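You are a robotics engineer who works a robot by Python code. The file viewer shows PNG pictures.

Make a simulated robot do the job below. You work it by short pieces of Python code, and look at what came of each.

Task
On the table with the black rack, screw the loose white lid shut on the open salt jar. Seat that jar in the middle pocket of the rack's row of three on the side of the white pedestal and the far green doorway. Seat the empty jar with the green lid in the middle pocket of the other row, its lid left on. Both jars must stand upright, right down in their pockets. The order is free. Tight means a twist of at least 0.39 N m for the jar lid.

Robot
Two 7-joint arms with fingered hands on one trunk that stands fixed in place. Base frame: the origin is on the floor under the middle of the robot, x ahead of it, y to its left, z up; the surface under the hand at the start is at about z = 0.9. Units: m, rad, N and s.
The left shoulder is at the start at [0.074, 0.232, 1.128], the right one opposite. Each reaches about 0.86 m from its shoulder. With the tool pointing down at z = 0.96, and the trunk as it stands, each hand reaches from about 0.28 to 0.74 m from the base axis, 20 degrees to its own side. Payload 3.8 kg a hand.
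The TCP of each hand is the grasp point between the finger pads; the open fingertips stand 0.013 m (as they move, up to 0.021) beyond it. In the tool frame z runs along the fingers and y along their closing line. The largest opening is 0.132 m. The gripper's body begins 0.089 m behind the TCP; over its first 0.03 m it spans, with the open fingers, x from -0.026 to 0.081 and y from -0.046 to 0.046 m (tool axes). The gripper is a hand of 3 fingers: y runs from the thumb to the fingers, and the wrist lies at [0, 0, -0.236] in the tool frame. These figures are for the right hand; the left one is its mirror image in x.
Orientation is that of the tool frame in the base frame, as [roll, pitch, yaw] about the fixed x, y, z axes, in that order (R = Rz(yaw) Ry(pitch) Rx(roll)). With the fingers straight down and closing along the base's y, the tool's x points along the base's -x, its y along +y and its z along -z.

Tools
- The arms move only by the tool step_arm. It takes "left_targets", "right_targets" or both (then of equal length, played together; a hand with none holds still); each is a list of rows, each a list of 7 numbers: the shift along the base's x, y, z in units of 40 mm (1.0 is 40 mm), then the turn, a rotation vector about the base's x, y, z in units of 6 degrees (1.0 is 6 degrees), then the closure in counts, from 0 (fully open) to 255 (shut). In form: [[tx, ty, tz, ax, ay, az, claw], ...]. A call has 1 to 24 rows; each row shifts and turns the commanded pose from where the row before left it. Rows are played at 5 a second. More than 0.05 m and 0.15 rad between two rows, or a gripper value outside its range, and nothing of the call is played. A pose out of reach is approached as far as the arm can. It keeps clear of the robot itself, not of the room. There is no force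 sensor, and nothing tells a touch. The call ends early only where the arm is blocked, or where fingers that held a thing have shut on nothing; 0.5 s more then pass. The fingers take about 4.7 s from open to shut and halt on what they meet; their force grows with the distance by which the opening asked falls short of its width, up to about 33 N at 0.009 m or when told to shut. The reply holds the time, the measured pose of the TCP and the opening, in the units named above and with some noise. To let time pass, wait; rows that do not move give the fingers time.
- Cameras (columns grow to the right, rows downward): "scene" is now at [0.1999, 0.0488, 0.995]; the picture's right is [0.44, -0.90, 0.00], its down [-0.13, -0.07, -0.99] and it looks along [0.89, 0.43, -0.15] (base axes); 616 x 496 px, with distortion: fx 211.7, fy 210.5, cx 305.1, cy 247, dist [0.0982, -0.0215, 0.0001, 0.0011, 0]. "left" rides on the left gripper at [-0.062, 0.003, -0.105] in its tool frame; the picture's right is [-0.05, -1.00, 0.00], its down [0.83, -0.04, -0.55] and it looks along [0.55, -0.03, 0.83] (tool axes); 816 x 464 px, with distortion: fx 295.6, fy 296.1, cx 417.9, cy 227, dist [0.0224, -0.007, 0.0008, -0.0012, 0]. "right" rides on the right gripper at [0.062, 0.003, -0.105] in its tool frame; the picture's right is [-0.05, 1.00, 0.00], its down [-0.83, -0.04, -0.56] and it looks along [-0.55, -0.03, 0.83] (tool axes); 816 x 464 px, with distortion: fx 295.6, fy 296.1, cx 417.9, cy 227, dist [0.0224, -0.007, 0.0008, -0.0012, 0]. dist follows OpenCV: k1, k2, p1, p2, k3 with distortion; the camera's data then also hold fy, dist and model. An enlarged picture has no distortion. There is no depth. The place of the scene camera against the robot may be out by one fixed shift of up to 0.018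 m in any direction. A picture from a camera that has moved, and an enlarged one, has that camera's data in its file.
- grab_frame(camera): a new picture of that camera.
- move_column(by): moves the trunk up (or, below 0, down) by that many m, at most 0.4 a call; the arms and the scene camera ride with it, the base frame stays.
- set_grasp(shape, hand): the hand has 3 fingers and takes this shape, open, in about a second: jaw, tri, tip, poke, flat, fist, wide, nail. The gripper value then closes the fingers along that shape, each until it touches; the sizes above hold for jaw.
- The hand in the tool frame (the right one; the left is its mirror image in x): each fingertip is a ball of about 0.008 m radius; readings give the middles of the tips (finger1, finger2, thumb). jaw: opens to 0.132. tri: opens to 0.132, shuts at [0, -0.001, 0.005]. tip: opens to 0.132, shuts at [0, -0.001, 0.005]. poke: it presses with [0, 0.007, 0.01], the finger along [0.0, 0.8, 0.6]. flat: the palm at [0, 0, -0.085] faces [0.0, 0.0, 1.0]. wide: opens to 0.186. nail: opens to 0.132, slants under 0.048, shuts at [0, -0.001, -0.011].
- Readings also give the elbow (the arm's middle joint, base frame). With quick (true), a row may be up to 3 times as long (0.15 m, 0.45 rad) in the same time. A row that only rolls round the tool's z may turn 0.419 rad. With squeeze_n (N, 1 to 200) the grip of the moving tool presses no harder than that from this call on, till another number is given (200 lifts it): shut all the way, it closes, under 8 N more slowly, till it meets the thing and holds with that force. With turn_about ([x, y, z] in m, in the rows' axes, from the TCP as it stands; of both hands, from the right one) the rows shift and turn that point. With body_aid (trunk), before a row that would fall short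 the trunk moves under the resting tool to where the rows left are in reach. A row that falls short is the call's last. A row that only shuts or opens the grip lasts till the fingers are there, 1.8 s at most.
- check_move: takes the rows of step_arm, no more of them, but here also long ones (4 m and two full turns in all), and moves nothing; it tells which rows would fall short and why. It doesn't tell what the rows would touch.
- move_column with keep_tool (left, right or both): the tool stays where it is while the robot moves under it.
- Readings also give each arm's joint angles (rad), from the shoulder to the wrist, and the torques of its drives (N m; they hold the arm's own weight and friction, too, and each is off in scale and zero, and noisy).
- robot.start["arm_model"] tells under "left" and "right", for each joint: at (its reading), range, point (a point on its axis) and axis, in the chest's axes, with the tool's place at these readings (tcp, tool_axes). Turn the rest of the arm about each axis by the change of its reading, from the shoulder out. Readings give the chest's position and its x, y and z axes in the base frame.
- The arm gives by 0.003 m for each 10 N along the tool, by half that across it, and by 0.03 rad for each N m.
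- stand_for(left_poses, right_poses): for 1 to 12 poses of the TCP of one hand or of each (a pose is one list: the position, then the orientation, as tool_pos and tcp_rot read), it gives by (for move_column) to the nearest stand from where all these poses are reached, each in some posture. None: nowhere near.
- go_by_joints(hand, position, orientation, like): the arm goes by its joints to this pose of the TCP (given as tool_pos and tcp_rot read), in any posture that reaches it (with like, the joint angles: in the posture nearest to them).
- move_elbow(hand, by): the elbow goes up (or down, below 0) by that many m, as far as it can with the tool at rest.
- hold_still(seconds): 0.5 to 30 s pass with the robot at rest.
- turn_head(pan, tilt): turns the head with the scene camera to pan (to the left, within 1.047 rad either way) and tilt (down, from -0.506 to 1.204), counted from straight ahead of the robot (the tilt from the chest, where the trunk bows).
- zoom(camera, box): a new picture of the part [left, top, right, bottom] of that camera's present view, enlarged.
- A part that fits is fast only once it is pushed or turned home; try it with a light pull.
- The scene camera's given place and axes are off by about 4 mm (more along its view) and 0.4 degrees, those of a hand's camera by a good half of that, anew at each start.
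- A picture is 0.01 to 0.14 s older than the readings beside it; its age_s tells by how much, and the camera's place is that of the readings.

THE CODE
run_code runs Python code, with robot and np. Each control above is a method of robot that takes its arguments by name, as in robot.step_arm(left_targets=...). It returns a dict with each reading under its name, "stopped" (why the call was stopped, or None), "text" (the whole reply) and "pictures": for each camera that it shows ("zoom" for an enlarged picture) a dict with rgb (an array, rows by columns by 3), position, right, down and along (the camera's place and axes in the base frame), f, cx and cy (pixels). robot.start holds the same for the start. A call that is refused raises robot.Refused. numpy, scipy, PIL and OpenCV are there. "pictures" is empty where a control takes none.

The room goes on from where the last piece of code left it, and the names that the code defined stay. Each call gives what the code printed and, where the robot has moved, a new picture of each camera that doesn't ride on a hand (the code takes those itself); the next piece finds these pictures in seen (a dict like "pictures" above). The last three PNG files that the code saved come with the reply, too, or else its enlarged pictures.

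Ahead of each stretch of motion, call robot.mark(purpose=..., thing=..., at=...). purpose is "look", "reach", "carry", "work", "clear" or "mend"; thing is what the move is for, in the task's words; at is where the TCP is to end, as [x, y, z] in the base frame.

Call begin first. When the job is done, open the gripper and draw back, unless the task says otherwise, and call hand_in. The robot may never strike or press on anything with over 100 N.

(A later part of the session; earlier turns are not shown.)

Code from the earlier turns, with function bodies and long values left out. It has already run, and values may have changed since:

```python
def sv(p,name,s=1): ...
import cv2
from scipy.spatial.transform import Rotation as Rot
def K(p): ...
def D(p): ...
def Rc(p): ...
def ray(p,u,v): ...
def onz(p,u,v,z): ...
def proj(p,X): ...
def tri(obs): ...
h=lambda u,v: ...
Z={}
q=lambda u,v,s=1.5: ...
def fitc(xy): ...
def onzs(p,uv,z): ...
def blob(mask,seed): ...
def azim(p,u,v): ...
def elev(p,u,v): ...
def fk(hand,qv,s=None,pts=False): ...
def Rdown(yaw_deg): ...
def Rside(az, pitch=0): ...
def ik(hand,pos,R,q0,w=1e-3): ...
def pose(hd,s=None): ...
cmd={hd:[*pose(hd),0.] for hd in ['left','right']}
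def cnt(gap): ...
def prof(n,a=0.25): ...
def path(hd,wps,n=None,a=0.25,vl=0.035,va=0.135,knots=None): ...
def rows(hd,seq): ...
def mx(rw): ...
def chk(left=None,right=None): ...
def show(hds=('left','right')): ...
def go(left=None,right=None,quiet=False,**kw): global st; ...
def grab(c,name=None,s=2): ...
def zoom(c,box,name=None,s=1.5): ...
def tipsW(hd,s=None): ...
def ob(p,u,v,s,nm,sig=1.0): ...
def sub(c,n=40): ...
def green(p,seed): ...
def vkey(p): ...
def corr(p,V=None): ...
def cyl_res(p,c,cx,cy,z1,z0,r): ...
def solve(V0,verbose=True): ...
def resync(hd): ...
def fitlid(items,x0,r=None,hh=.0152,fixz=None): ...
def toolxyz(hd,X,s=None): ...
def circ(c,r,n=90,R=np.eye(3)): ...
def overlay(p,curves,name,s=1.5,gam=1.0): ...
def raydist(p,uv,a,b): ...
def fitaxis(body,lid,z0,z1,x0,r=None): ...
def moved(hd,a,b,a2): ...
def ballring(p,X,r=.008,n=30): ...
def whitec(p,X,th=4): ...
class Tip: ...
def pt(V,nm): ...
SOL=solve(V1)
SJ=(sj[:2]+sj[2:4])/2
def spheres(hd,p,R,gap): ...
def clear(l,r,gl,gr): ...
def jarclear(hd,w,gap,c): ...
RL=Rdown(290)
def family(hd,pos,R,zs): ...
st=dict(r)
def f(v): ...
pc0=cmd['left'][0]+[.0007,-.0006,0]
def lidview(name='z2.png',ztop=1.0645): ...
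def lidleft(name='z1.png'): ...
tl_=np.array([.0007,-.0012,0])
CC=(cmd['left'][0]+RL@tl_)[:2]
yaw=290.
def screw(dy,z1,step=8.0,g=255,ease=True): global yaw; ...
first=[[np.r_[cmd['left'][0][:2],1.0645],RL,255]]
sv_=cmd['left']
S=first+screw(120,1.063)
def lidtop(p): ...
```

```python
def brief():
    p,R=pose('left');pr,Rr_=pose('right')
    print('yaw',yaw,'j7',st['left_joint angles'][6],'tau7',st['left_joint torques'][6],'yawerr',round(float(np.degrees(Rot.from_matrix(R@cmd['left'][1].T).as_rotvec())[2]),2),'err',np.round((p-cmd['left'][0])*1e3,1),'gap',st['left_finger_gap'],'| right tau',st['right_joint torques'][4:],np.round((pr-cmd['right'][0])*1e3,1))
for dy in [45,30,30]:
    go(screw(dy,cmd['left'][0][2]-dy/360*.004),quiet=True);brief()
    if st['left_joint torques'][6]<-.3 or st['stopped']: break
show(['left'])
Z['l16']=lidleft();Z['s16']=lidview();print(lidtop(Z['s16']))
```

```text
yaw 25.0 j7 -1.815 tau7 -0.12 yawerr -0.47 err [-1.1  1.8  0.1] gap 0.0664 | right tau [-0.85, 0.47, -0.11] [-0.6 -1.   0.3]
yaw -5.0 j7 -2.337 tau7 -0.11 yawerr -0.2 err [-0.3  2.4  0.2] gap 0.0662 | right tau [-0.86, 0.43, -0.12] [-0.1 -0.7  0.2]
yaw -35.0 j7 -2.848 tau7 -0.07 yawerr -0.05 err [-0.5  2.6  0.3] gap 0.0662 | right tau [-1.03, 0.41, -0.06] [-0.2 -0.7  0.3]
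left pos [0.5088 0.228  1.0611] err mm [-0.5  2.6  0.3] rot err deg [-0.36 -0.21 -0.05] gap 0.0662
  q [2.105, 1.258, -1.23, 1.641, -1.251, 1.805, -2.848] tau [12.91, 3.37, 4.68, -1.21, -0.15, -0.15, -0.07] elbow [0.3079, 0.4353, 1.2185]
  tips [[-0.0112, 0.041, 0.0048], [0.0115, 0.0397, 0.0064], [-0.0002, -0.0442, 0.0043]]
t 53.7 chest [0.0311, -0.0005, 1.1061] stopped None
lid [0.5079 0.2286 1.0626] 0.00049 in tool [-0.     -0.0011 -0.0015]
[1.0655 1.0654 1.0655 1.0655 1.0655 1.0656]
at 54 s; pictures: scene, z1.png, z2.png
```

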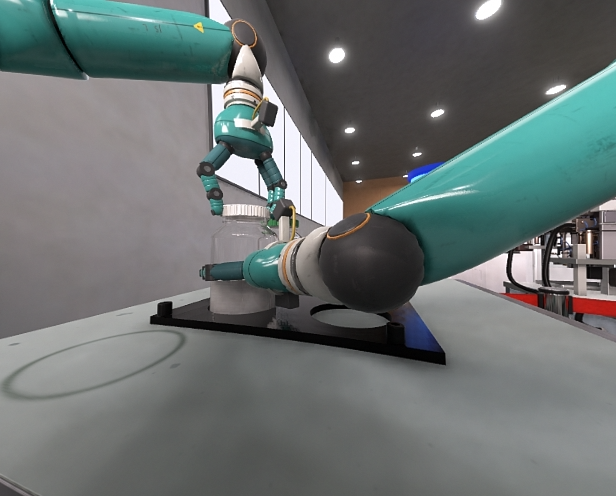

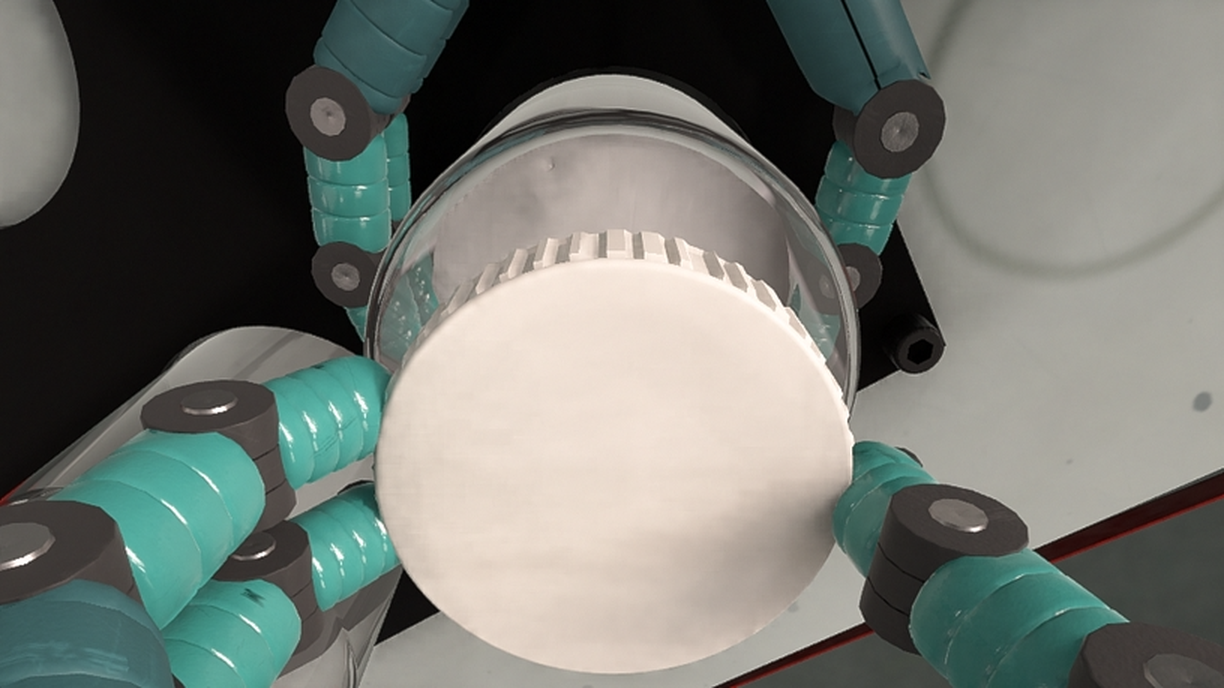

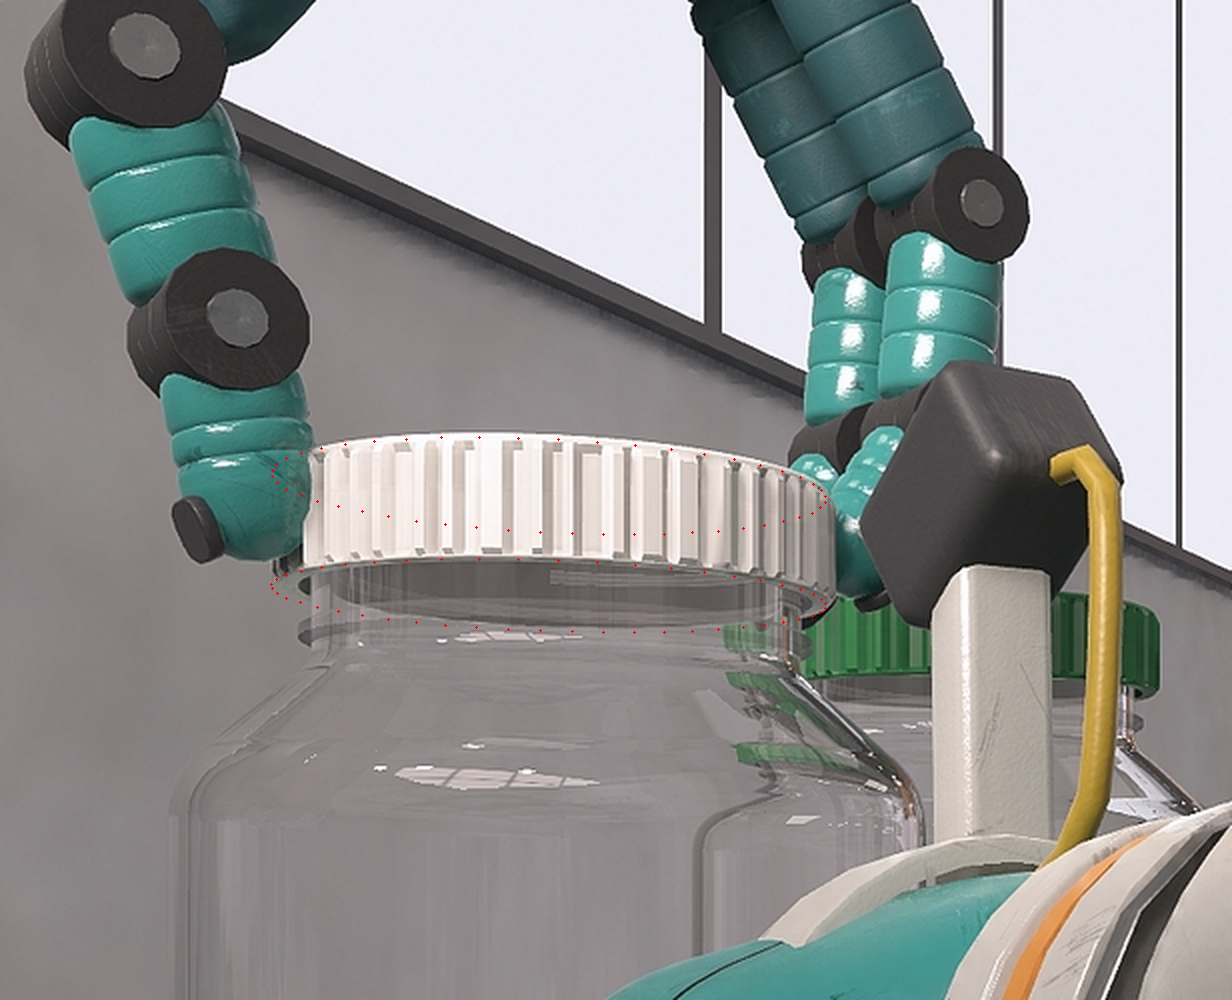

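```python
go([[cmd['left'][0]+[0,0,.0008],cmd['left'][1],cnt(.085)]],quiet=True);print(st['left_finger_gap'],st['time'])
if st['left_finger_gap']<.082:
    go([[cmd['left'][0],cmd['left'][1],cnt(.085)]]*2,quiet=True);print(st['left_finger_gap'],st['time'])
assert st['left_finger_gap']>.08
S=[[cmd['left'][0],Rdown(yaw+150*t),cnt(.085)] for t in prof(8,.15)]
print(mx(rows('left',S)));yaw+=150
CC=np.array([.5083,.2272]);S.append([np.r_[CC,1.0615]-Rdown(yaw)@tl_,Rdown(yaw),cnt(.085)])
go(S)
Z['l17']=lidleft();Z['s17']=lidview();print(lidtop(Z['s17']))
```

```text
0.0821 54.8
(8, np.float64(0.0), np.float64(0.3831))
left pos [0.5092 0.2304 1.0615] err mm [0.8 1.8 0. ] rot err deg [ 0.18 -0.04 -0.04] gap 0.0822
  q [2.264, 1.285, -1.463, 1.644, -1.178, 1.709, -0.269] tau [13.05, 1.87, 5.15, -1.79, 0.02, -0.04, -0.02] elbow [0.2972, 0.4383, 1.2436]
  tips [[-0.0126, 0.0503, 0.0047], [0.0121, 0.0502, 0.0056], [0.0002, -0.0518, 0.0044]]
t 57.1 chest [0.0314, -0.0004, 1.1059] stopped None
lid [0.5033 0.2247 1.0593] 0.00068 in tool [ 0.0078 -0.0026  0.0022]
[1.0653 1.0664 1.0652 1.0653 1.0652 1.0655]
at 57 s; pictures: scene, z1.png, z2.png
```

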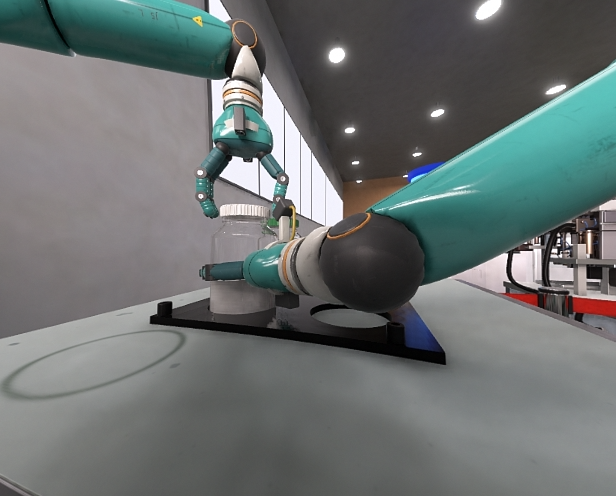

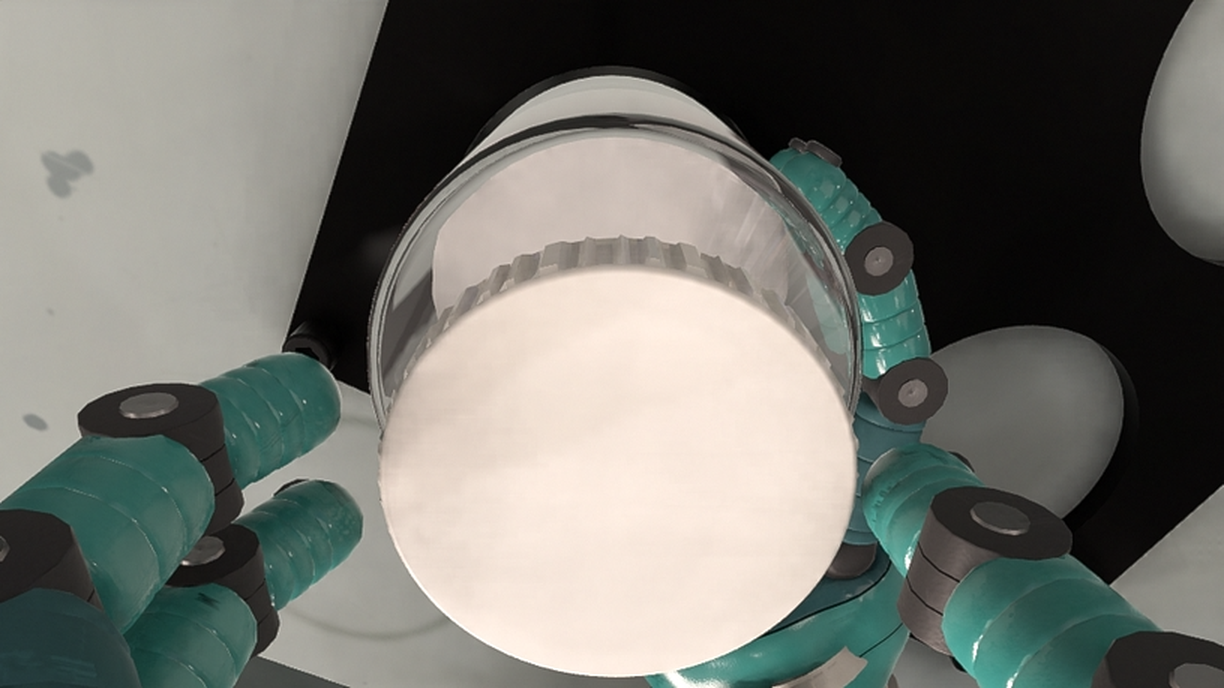

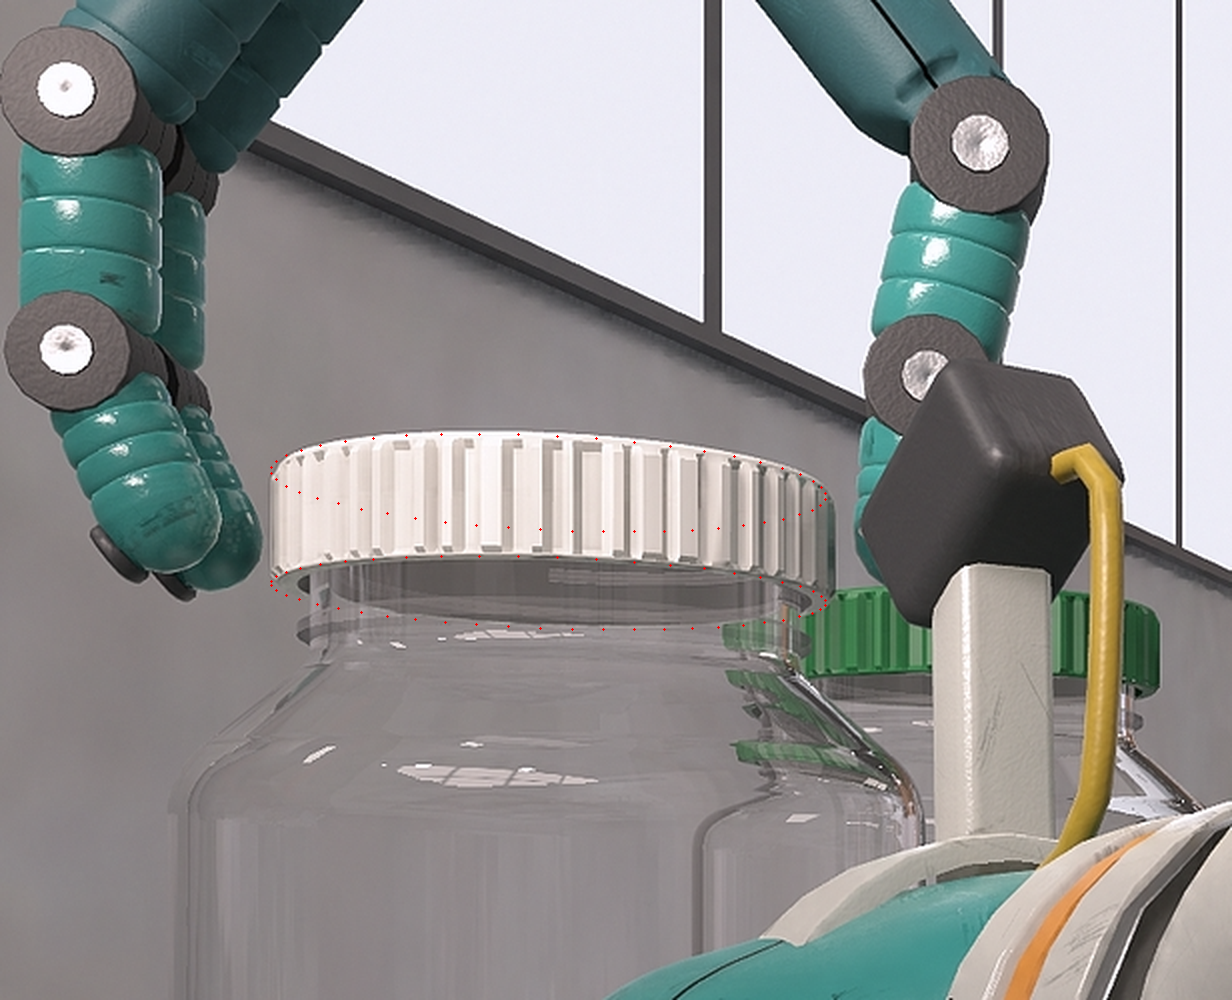

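```python
CC=np.array([.5080,.2262]);R=Rdown(yaw);Pn=np.r_[CC,1.0615]-R@tl_
go([[Pn,R,cnt(.08)],[Pn,R,255]],squeeze_n=22,quiet=True);brief()
Z['l18']=zoom('left',[230,20,610,290])
for i in range(8):
    go(screw(15,cmd['left'][0][2]-15/360*.004,ease=False),quiet=True);brief()
    if abs(st['left_joint torques'][6])>.22 or st['stopped']: break
show()
Z['l19']=zoom('left',[230,20,610,290],'z1.png');Z['s19']=lidview();print(lidtop(Z['s19']))
```

```text
yaw 115.0 j7 -0.265 tau7 0.0 yawerr -0.27 err [-0.8  0.  -2. ] gap 0.0665 | right tau [-0.66, 0.38, -0.05] [-0.3 -0.7  0.2]
yaw 100.0 j7 -0.511 tau7 -0.24 yawerr 0.29 err [ 0.8  1.6 -0.7] gap 0.0665 | right tau [-0.72, 0.25, -0.18] [ 1.  -2.   0.8]
left pos [0.5093 0.2291 1.0606] err mm [ 0.8  1.6 -0.7] rot err deg [ 0.35 -0.11  0.29] gap 0.0665
  q [2.236, 1.278, -1.428, 1.648, -1.194, 1.721, -0.511] tau [13.63, 1.62, 5.8, -1.88, 0.02, -0.53, -0.24] elbow [0.303, 0.4356, 1.2438]
  tips [[-0.0116, 0.0411, 0.0053], [0.0115, 0.0405, 0.0051], [0.0003, -0.0437, 0.0039]]
right pos [0.5111 0.227  0.9648] err mm [ 1.  -2.   0.8] rot err deg [ 0.07 -0.09 -0.31] gap 0.0918
  q [2.059, 0.482, -1.831, 1.847, 2.789, 0.89, 0.606] tau [16.46, 1.95, 7.71, 0.21, -0.72, 0.25, -0.18] elbow [0.3992, -0.2203, 1.1413]
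  tips [[0.0121, 0.0544, 0.0056], [-0.0114, 0.0553, 0.0052], [0.0001, -0.0567, 0.0043]]
t 59.7 chest [0.0313, -0.0004, 1.1059] stopped None
[1.0649 1.065  1.065  1.0661 1.0663 1.0663]
at 60 s; pictures: scene, z1.png, z2.png
```

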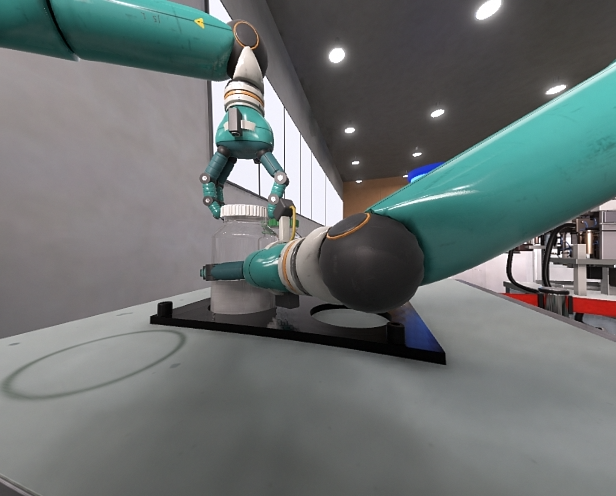

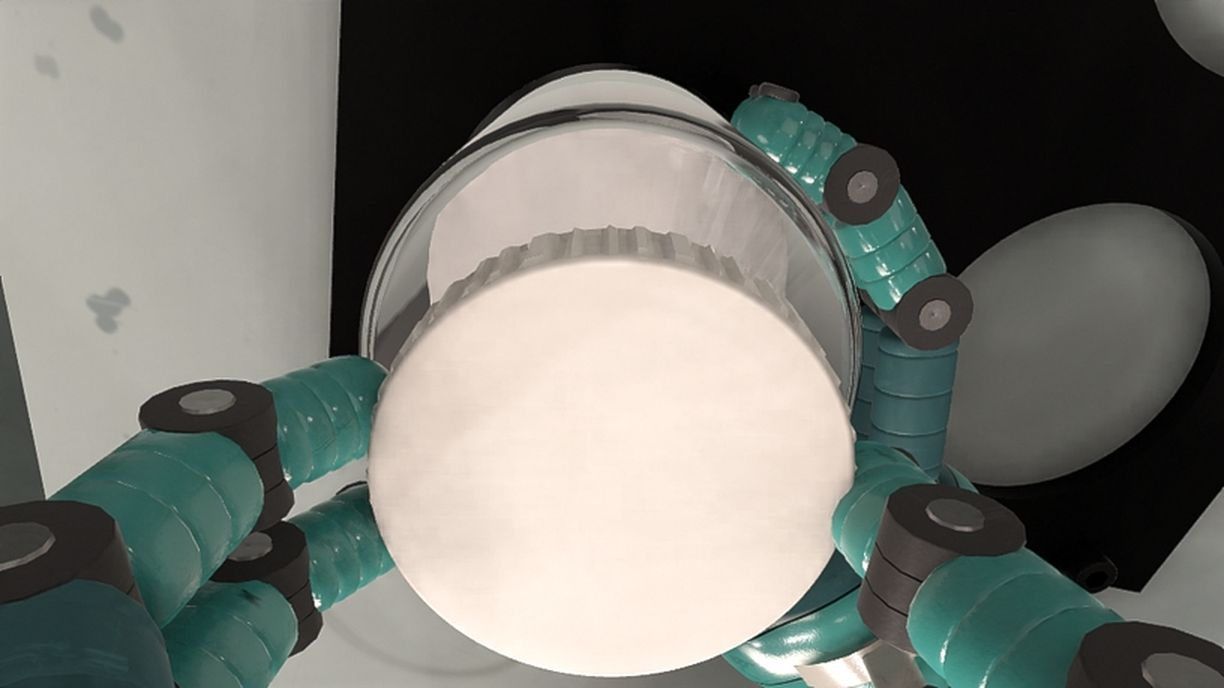

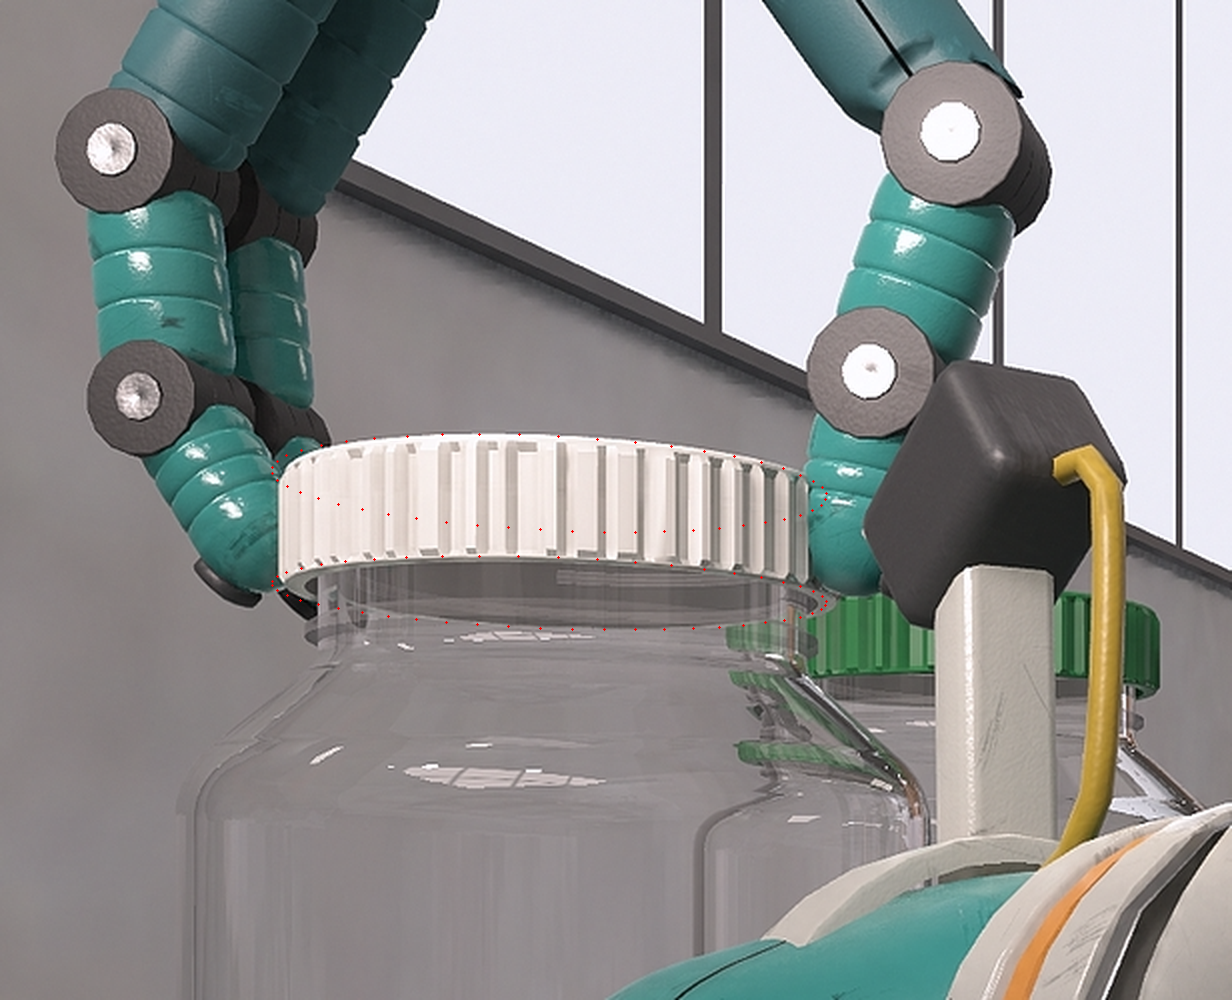

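```python
Z['r19']=zoom('right',[250,120,610,400],'z0.png',1.2)
for i in range(6):
    go(screw(6,cmd['left'][0][2],ease=False),quiet=True);brief()
    if abs(st['left_joint torques'][6])>.64 or st['stopped']: break
show()
Z['l20']=zoom('left',[230,20,610,290],'z1.png');Z['r20']=zoom('right',[250,120,610,400],'z3.png',1.2)
```

```text
yaw 94.0 j7 -0.607 tau7 -0.34 yawerr 0.62 err [ 0.6  1.8 -0.8] gap 0.0665 | right tau [-0.77, 0.03, -0.22] [ 0.8 -1.9  0.8]
yaw 88.0 j7 -0.709 tau7 -0.41 yawerr 0.88 err [ 0.4  2.2 -0.5] gap 0.0665 | right tau [-0.73, -0.02, -0.17] [ 0.7 -1.7  0.8]
yaw 82.0 j7 -0.81 tau7 -0.53 yawerr 1.03 err [ 0.8  2.1 -0.4] gap 0.0665 | right tau [-0.77, -0.19, -0.25] [ 1.2 -1.8  0.8]
yaw 76.0 j7 -0.902 tau7 -0.56 yawerr 1.42 err [ 0.4  1.8 -0.6] gap 0.0665 | right tau [-0.95, -0.32, -0.23] [ 1.  -2.   0.8]
yaw 70.0 j7 -0.993 tau7 -0.85 yawerr 2.32 err [-0.2 -1.5 -1.3] gap 0.0665 | right tau [-1.06, -0.91, -0.26] [ 1.4 -2.5  0.8]
left pos [0.5089 0.2256 1.06  ] err mm [-0.2 -1.5 -1.3] rot err deg [ 0.27 -0.21  2.32] gap 0.0665
  q [2.211, 1.274, -1.384, 1.646, -1.208, 1.74, -0.993] tau [17.01, 1.56, 6.9, -1.07, 0.32, -0.14, -0.85] elbow [0.3043, 0.4348, 1.2371]
  tips [[-0.0116, 0.0411, 0.0053], [0.0115, 0.0405, 0.0051], [0.0003, -0.0437, 0.0039]]
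right pos [0.5115 0.2265 0.9648] err mm [ 1.4 -2.5  0.8] rot err deg [-0.13  0.02 -2.09] gap 0.0908
  q [2.068, 0.471, -1.831, 1.855, 2.822, 0.93, 0.588] tau [15.2, 1.0, 6.99, 1.05, -1.06, -0.91, -0.26] elbow [0.4003, -0.2169, 1.1428]
  tips [[0.012, 0.0549, 0.0055], [-0.0114, 0.0553, 0.0052], [0.0003, -0.0566, 0.005]]
t 63.3 chest [0.0322, -0.0001, 1.1054] stopped None
at 63 s; pictures: scene, z0.png, z1.png, z3.png
```

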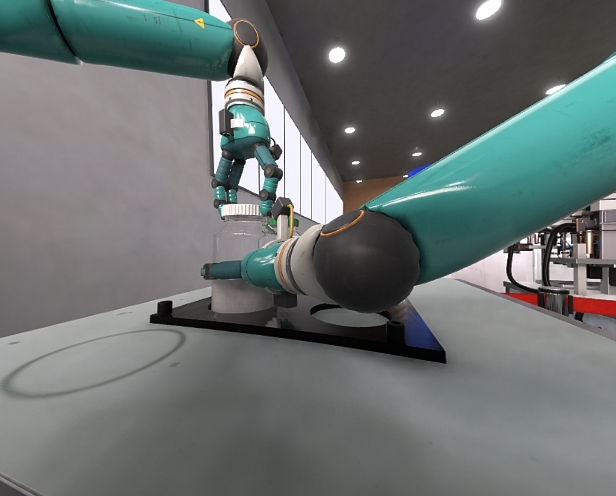

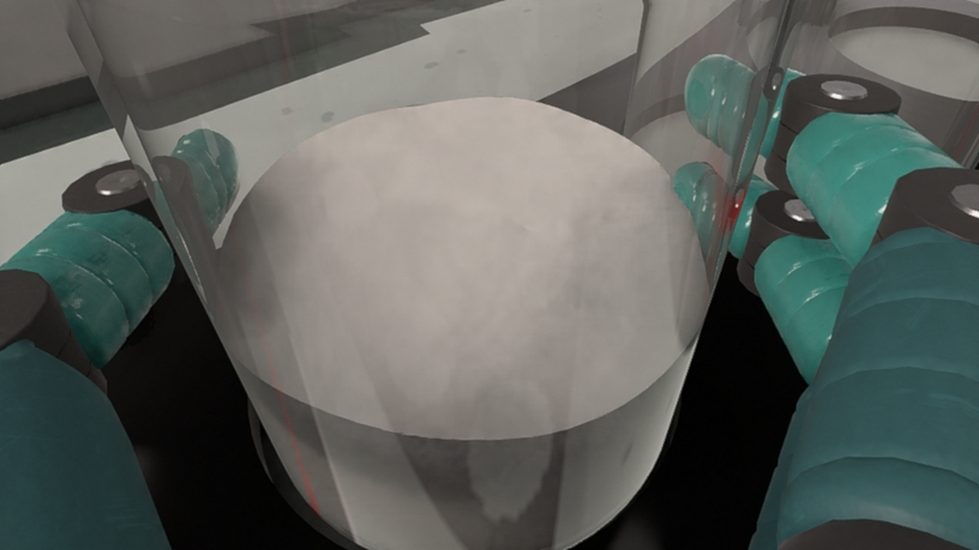

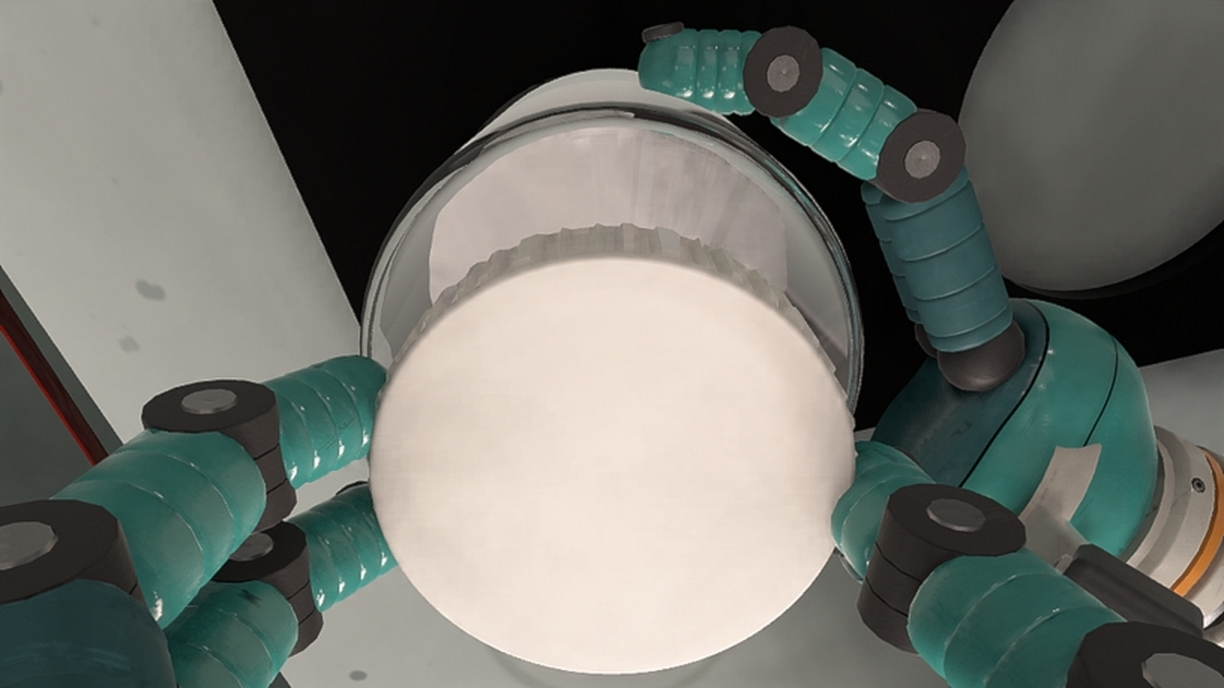

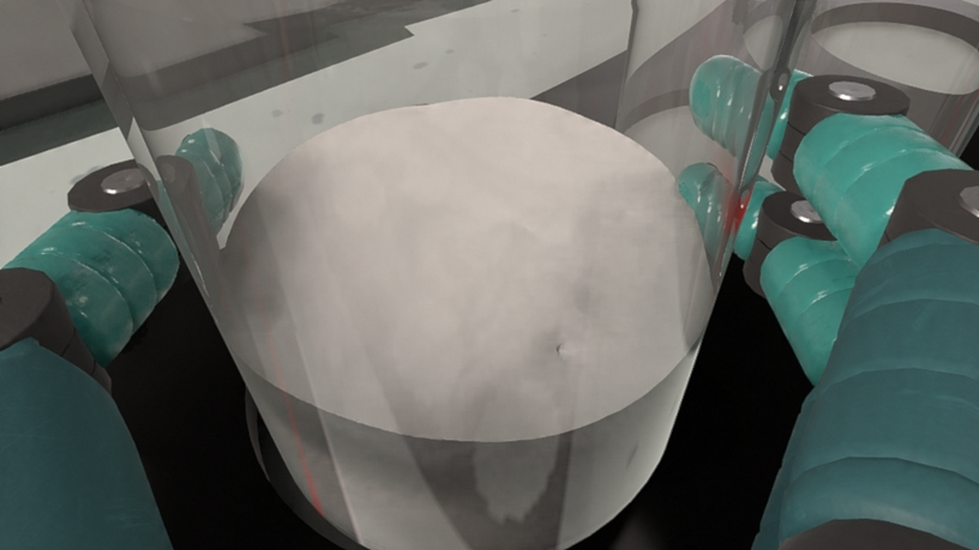

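```python
robot.mark(purpose="clear",thing="white lid on the salt jar",at=[.43,.33,1.14])
go([[cmd['left'][0],cmd['left'][1],cnt(.094)]],quiet=True);print(st['left_finger_gap'])
assert st['left_finger_gap']>.085
L=path('left',[([.505,.231,1.105],Rdown(70),cnt(.11)),([.43,.33,1.14],Rdown(70),0)],n=10,knots=[0,.35,1])
r=chk(L)
if 'every row is in reach' in r['text']: go(L)
show(['right'])
Z['s21']=zoom('scene',[180,190,320,330]);Z['r21']=zoom('right',[200,150,660,464])
cv=[(circ([*SJ,.9114],.0516),'red'),(circ([*SJ,1.02],.0516),'yellow'),(circ([*SJ,1.0645],.0379),'cyan')]
overlay(Z['s21'],cv,'z1.png',2.3);overlay(Z['r21'],cv,'z2.png',2,.7)
```

```text
0.0947
left (10, np.float64(0.0346), np.float64(0.0))
every row is in reach
left fingertips at the last pose, as now bent (base frame): [[0.459, 0.378, 1.134], [0.437, 0.387, 1.134], [0.41, 0.278, 1.136]]
left pos [0.4298 0.331  1.1404] err mm [-0.2  1.   0.4] rot err deg [-0.03 -0.17 -0.2 ] gap 0.1306
  q [2.313, 1.592, -1.295, 1.737, -1.101, 1.974, -1.162] tau [10.21, -1.78, 4.52, -2.82, 0.05, 0.04, -0.02] elbow [0.2176, 0.4965, 1.2476]
  tips [[-0.0131, 0.0742, 0.0052], [0.0121, 0.0737, 0.0043], [0.0002, -0.0752, 0.0039]]
t 67.7 chest [0.0307, -0.0, 1.107] stopped None
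right pos [0.5092 0.2288 0.9649] err mm [-0.9 -0.2  0.9] rot err deg [-0.07  0.01  0.09] gap 0.0908
  q [2.058, 0.483, -1.829, 1.848, 2.784, 0.885, 0.606] tau [16.01, 3.66, 7.54, -1.14, -0.49, 0.68, -0.11] elbow [0.4002, -0.2195, 1.138]
  tips [[0.012, 0.0549, 0.0055], [-0.0114, 0.0553, 0.0052], [0.0003, -0.0566, 0.005]]
t 67.7 chest [0.0307, -0.0, 1.107] stopped None
at 68 s; pictures: scene, z1.png, z2.png
```

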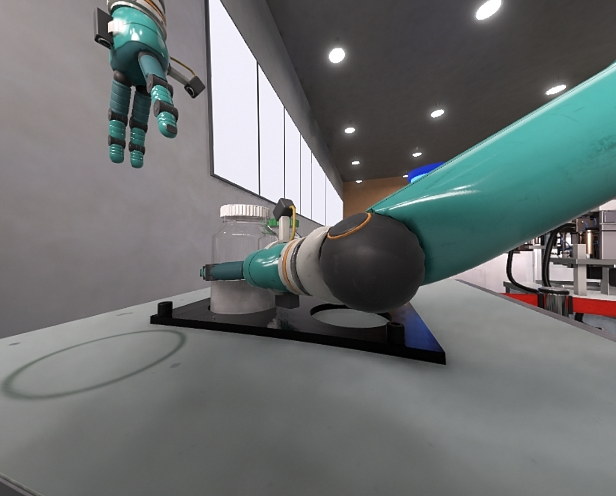

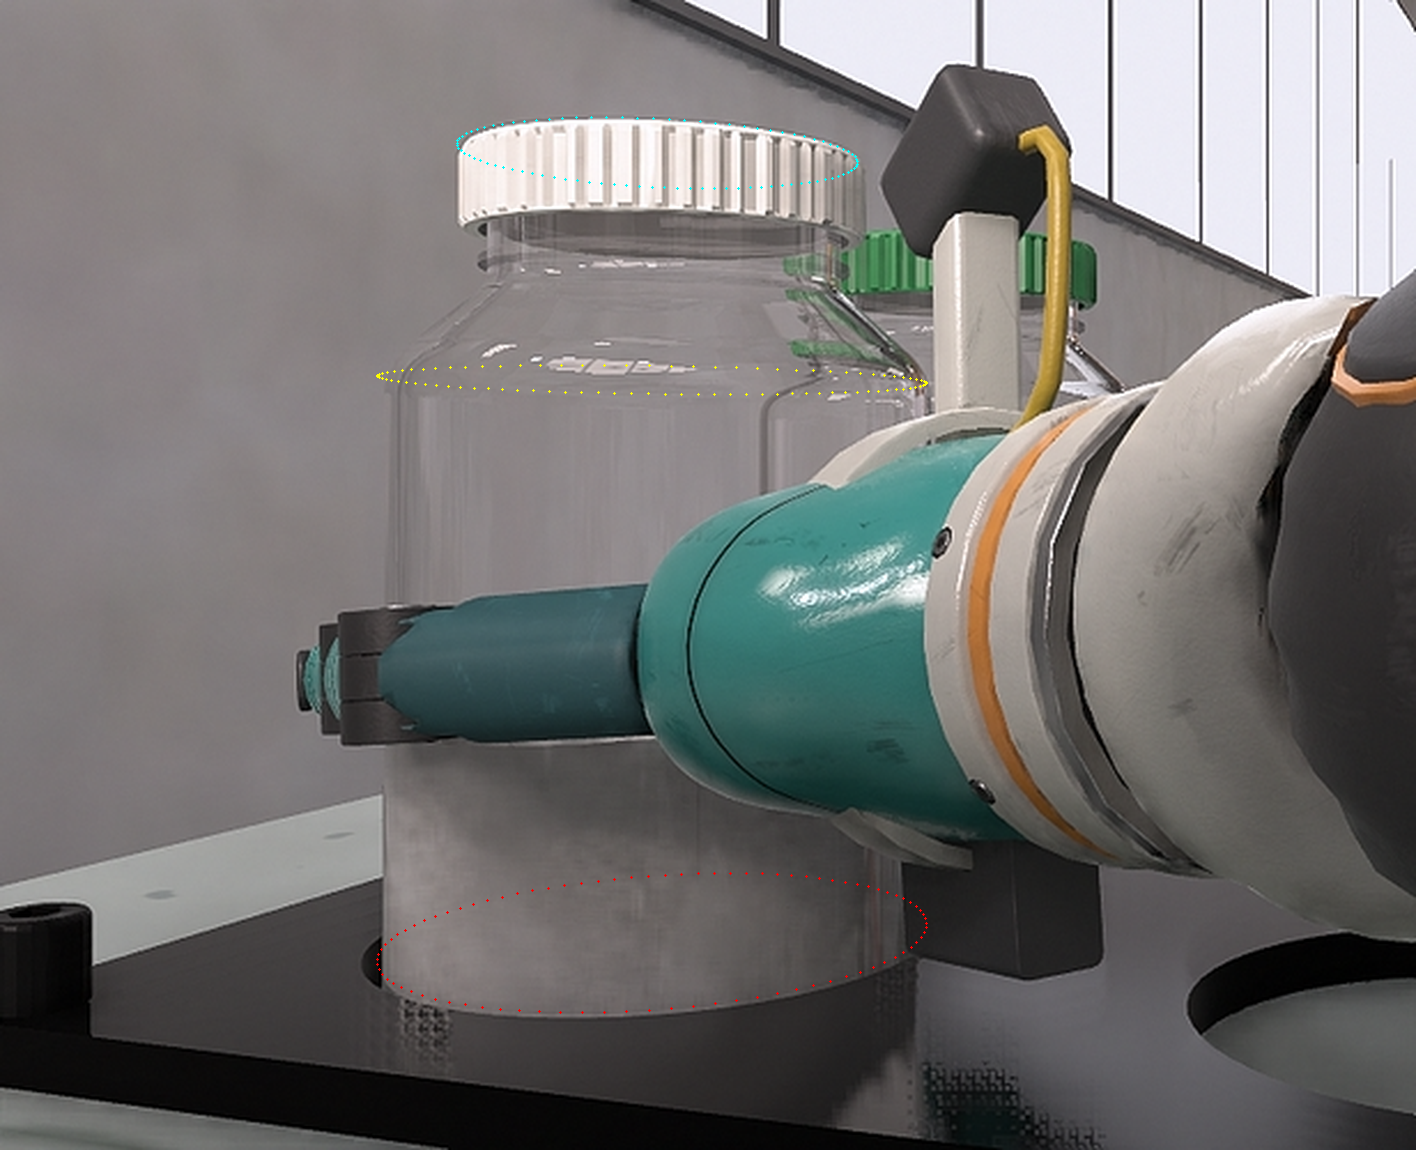

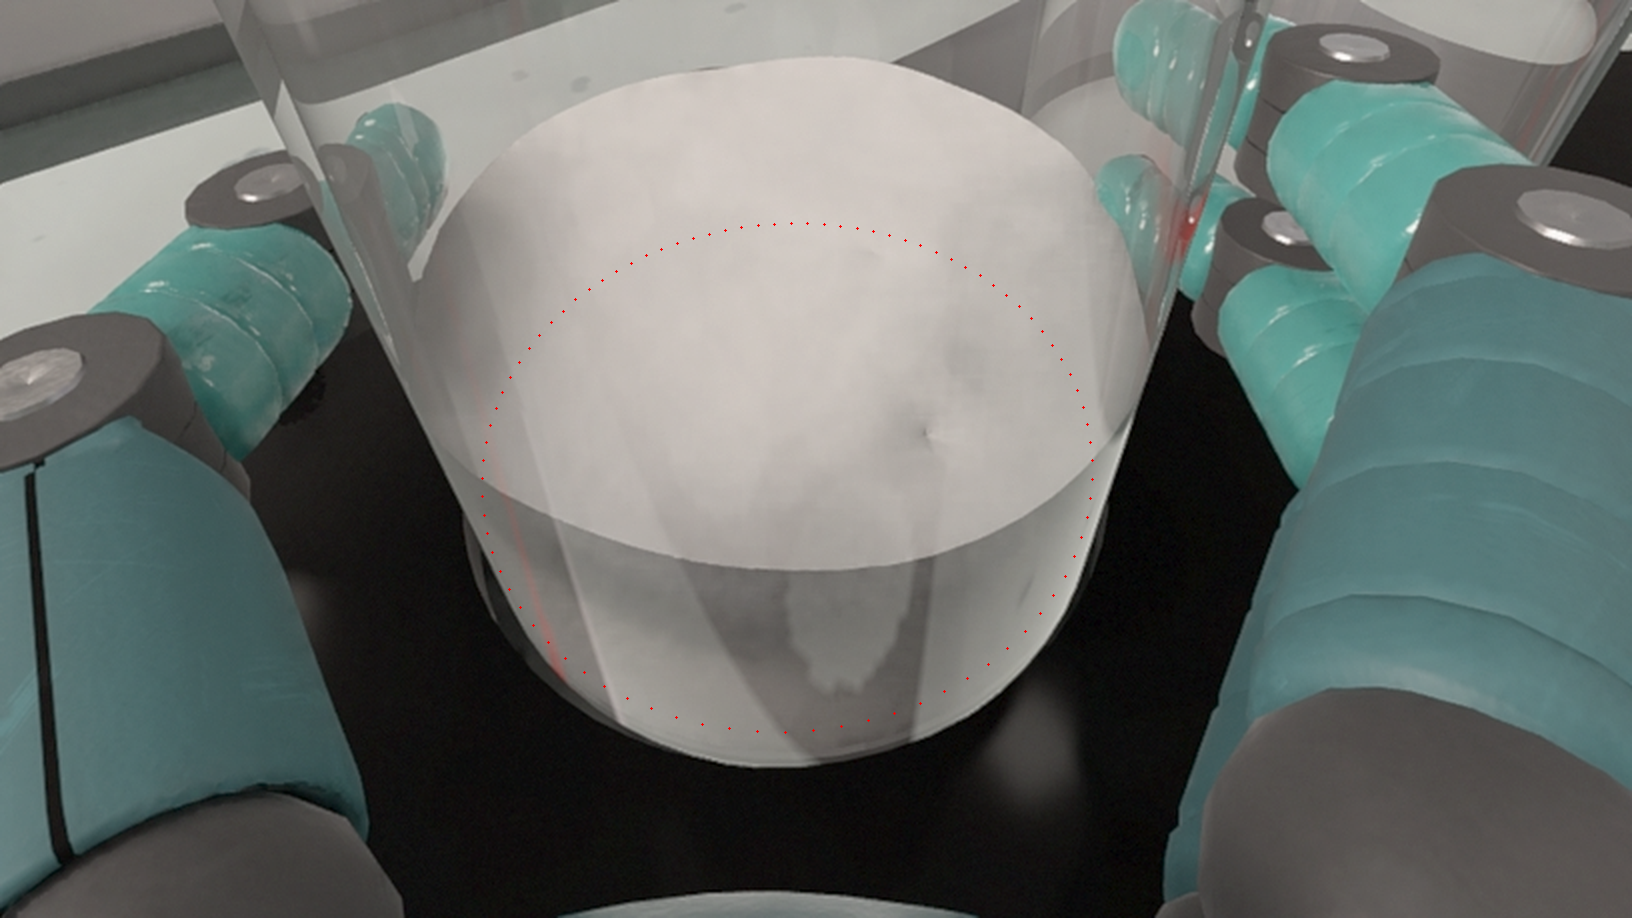

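```python
J0=np.array([.5083,.2263,.9017]);pr0,Rr0=cmd['right'][0].copy(),cmd['right'][1].copy()
def jarpose(xy,lift,daz):
    Q=Rot.from_euler('z',daz,degrees=True).as_matrix();return (np.r_[xy,.9017+lift]+Q@(pr0-J0),Q@Rr0,255)
T=SOL['r2']
Rr=path('right',[jarpose(J0[:2],.024,0),jarpose([.525,.135],.034,-3),jarpose([.59,.075],.034,-7),jarpose(T+[-.006,.001],.026,-10),jarpose(T,.016,-10)],n=20,knots=[0,.16,.42,.67,.9,1])
print([round(jarclear('right',w,.1,SOL['l2']),3) for w in Rr])
print(min(np.linalg.norm((w[0]+w[1]@Rr0.T@(J0-pr0))[:2]-SOL['l2']) for w in Rr))
r=chk(right=Rr)
if 'every row is in reach' in r['text']:
    robot.mark(purpose="carry",thing="salt jar",at=[float(x) for x in jarpose(T,0,-10)[0]])
    go(right=Rr,squeeze_n=30)
    Z['s22']=zoom('scene',[290,200,425,320]);Z['r22']=zoom('right',[200,150,660,464])
    cv=[(circ([*T,.9114],.0537),'red'),(circ([*T,1.036],.0516),'yellow'),(circ([*T,.92],.0516),'yellow'),(circ([*T,1.0805],.0379),'cyan')]
    overlay(Z['s22'],cv,'z1.png',2.3,.8);overlay(Z['r22'],cv,'z2.png',2,.7)
```

```text
[np.float64(0.033), np.float64(0.033), np.float64(0.033), np.float64(0.033), np.float64(0.033), np.float64(0.036), np.float64(0.048), np.float64(0.066), np.float64(0.082), np.float64(0.095), np.float64(0.097), np.float64(0.089), np.float64(0.08), np.float64(0.071), np.float64(0.065), np.float64(0.062), np.float64(0.061), np.float64(0.061), np.float64(0.061), np.float64(0.061)]
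0.14240064156437982
right (20, np.float64(0.0314), np.float64(0.0186))
every row is in reach
right fingertips at the last pose, as now bent (base frame): [[0.697, 0.03, 0.991], [0.695, 0.028, 0.968], [0.618, 0.108, 0.979]]
right pos [0.6534 0.0629 0.9798] err mm [-0.5 -1.8 -0.2] rot err deg [-0.16  0.25 -0.11] gap 0.0908
  q [1.988, 0.862, -1.827, 1.747, 2.583, 0.607, 0.777] tau [22.45, 5.27, 12.27, -2.31, -1.13, 2.27, -0.16] elbow [0.3825, -0.3433, 1.1494]
  tips [[0.012, 0.0549, 0.0055], [-0.0114, 0.0553, 0.0052], [0.0003, -0.0566, 0.005]]
t 72.8 chest [0.0327, 0.0006, 1.1061] stopped None
at 73 s; pictures: scene, z1.png, z2.png
```

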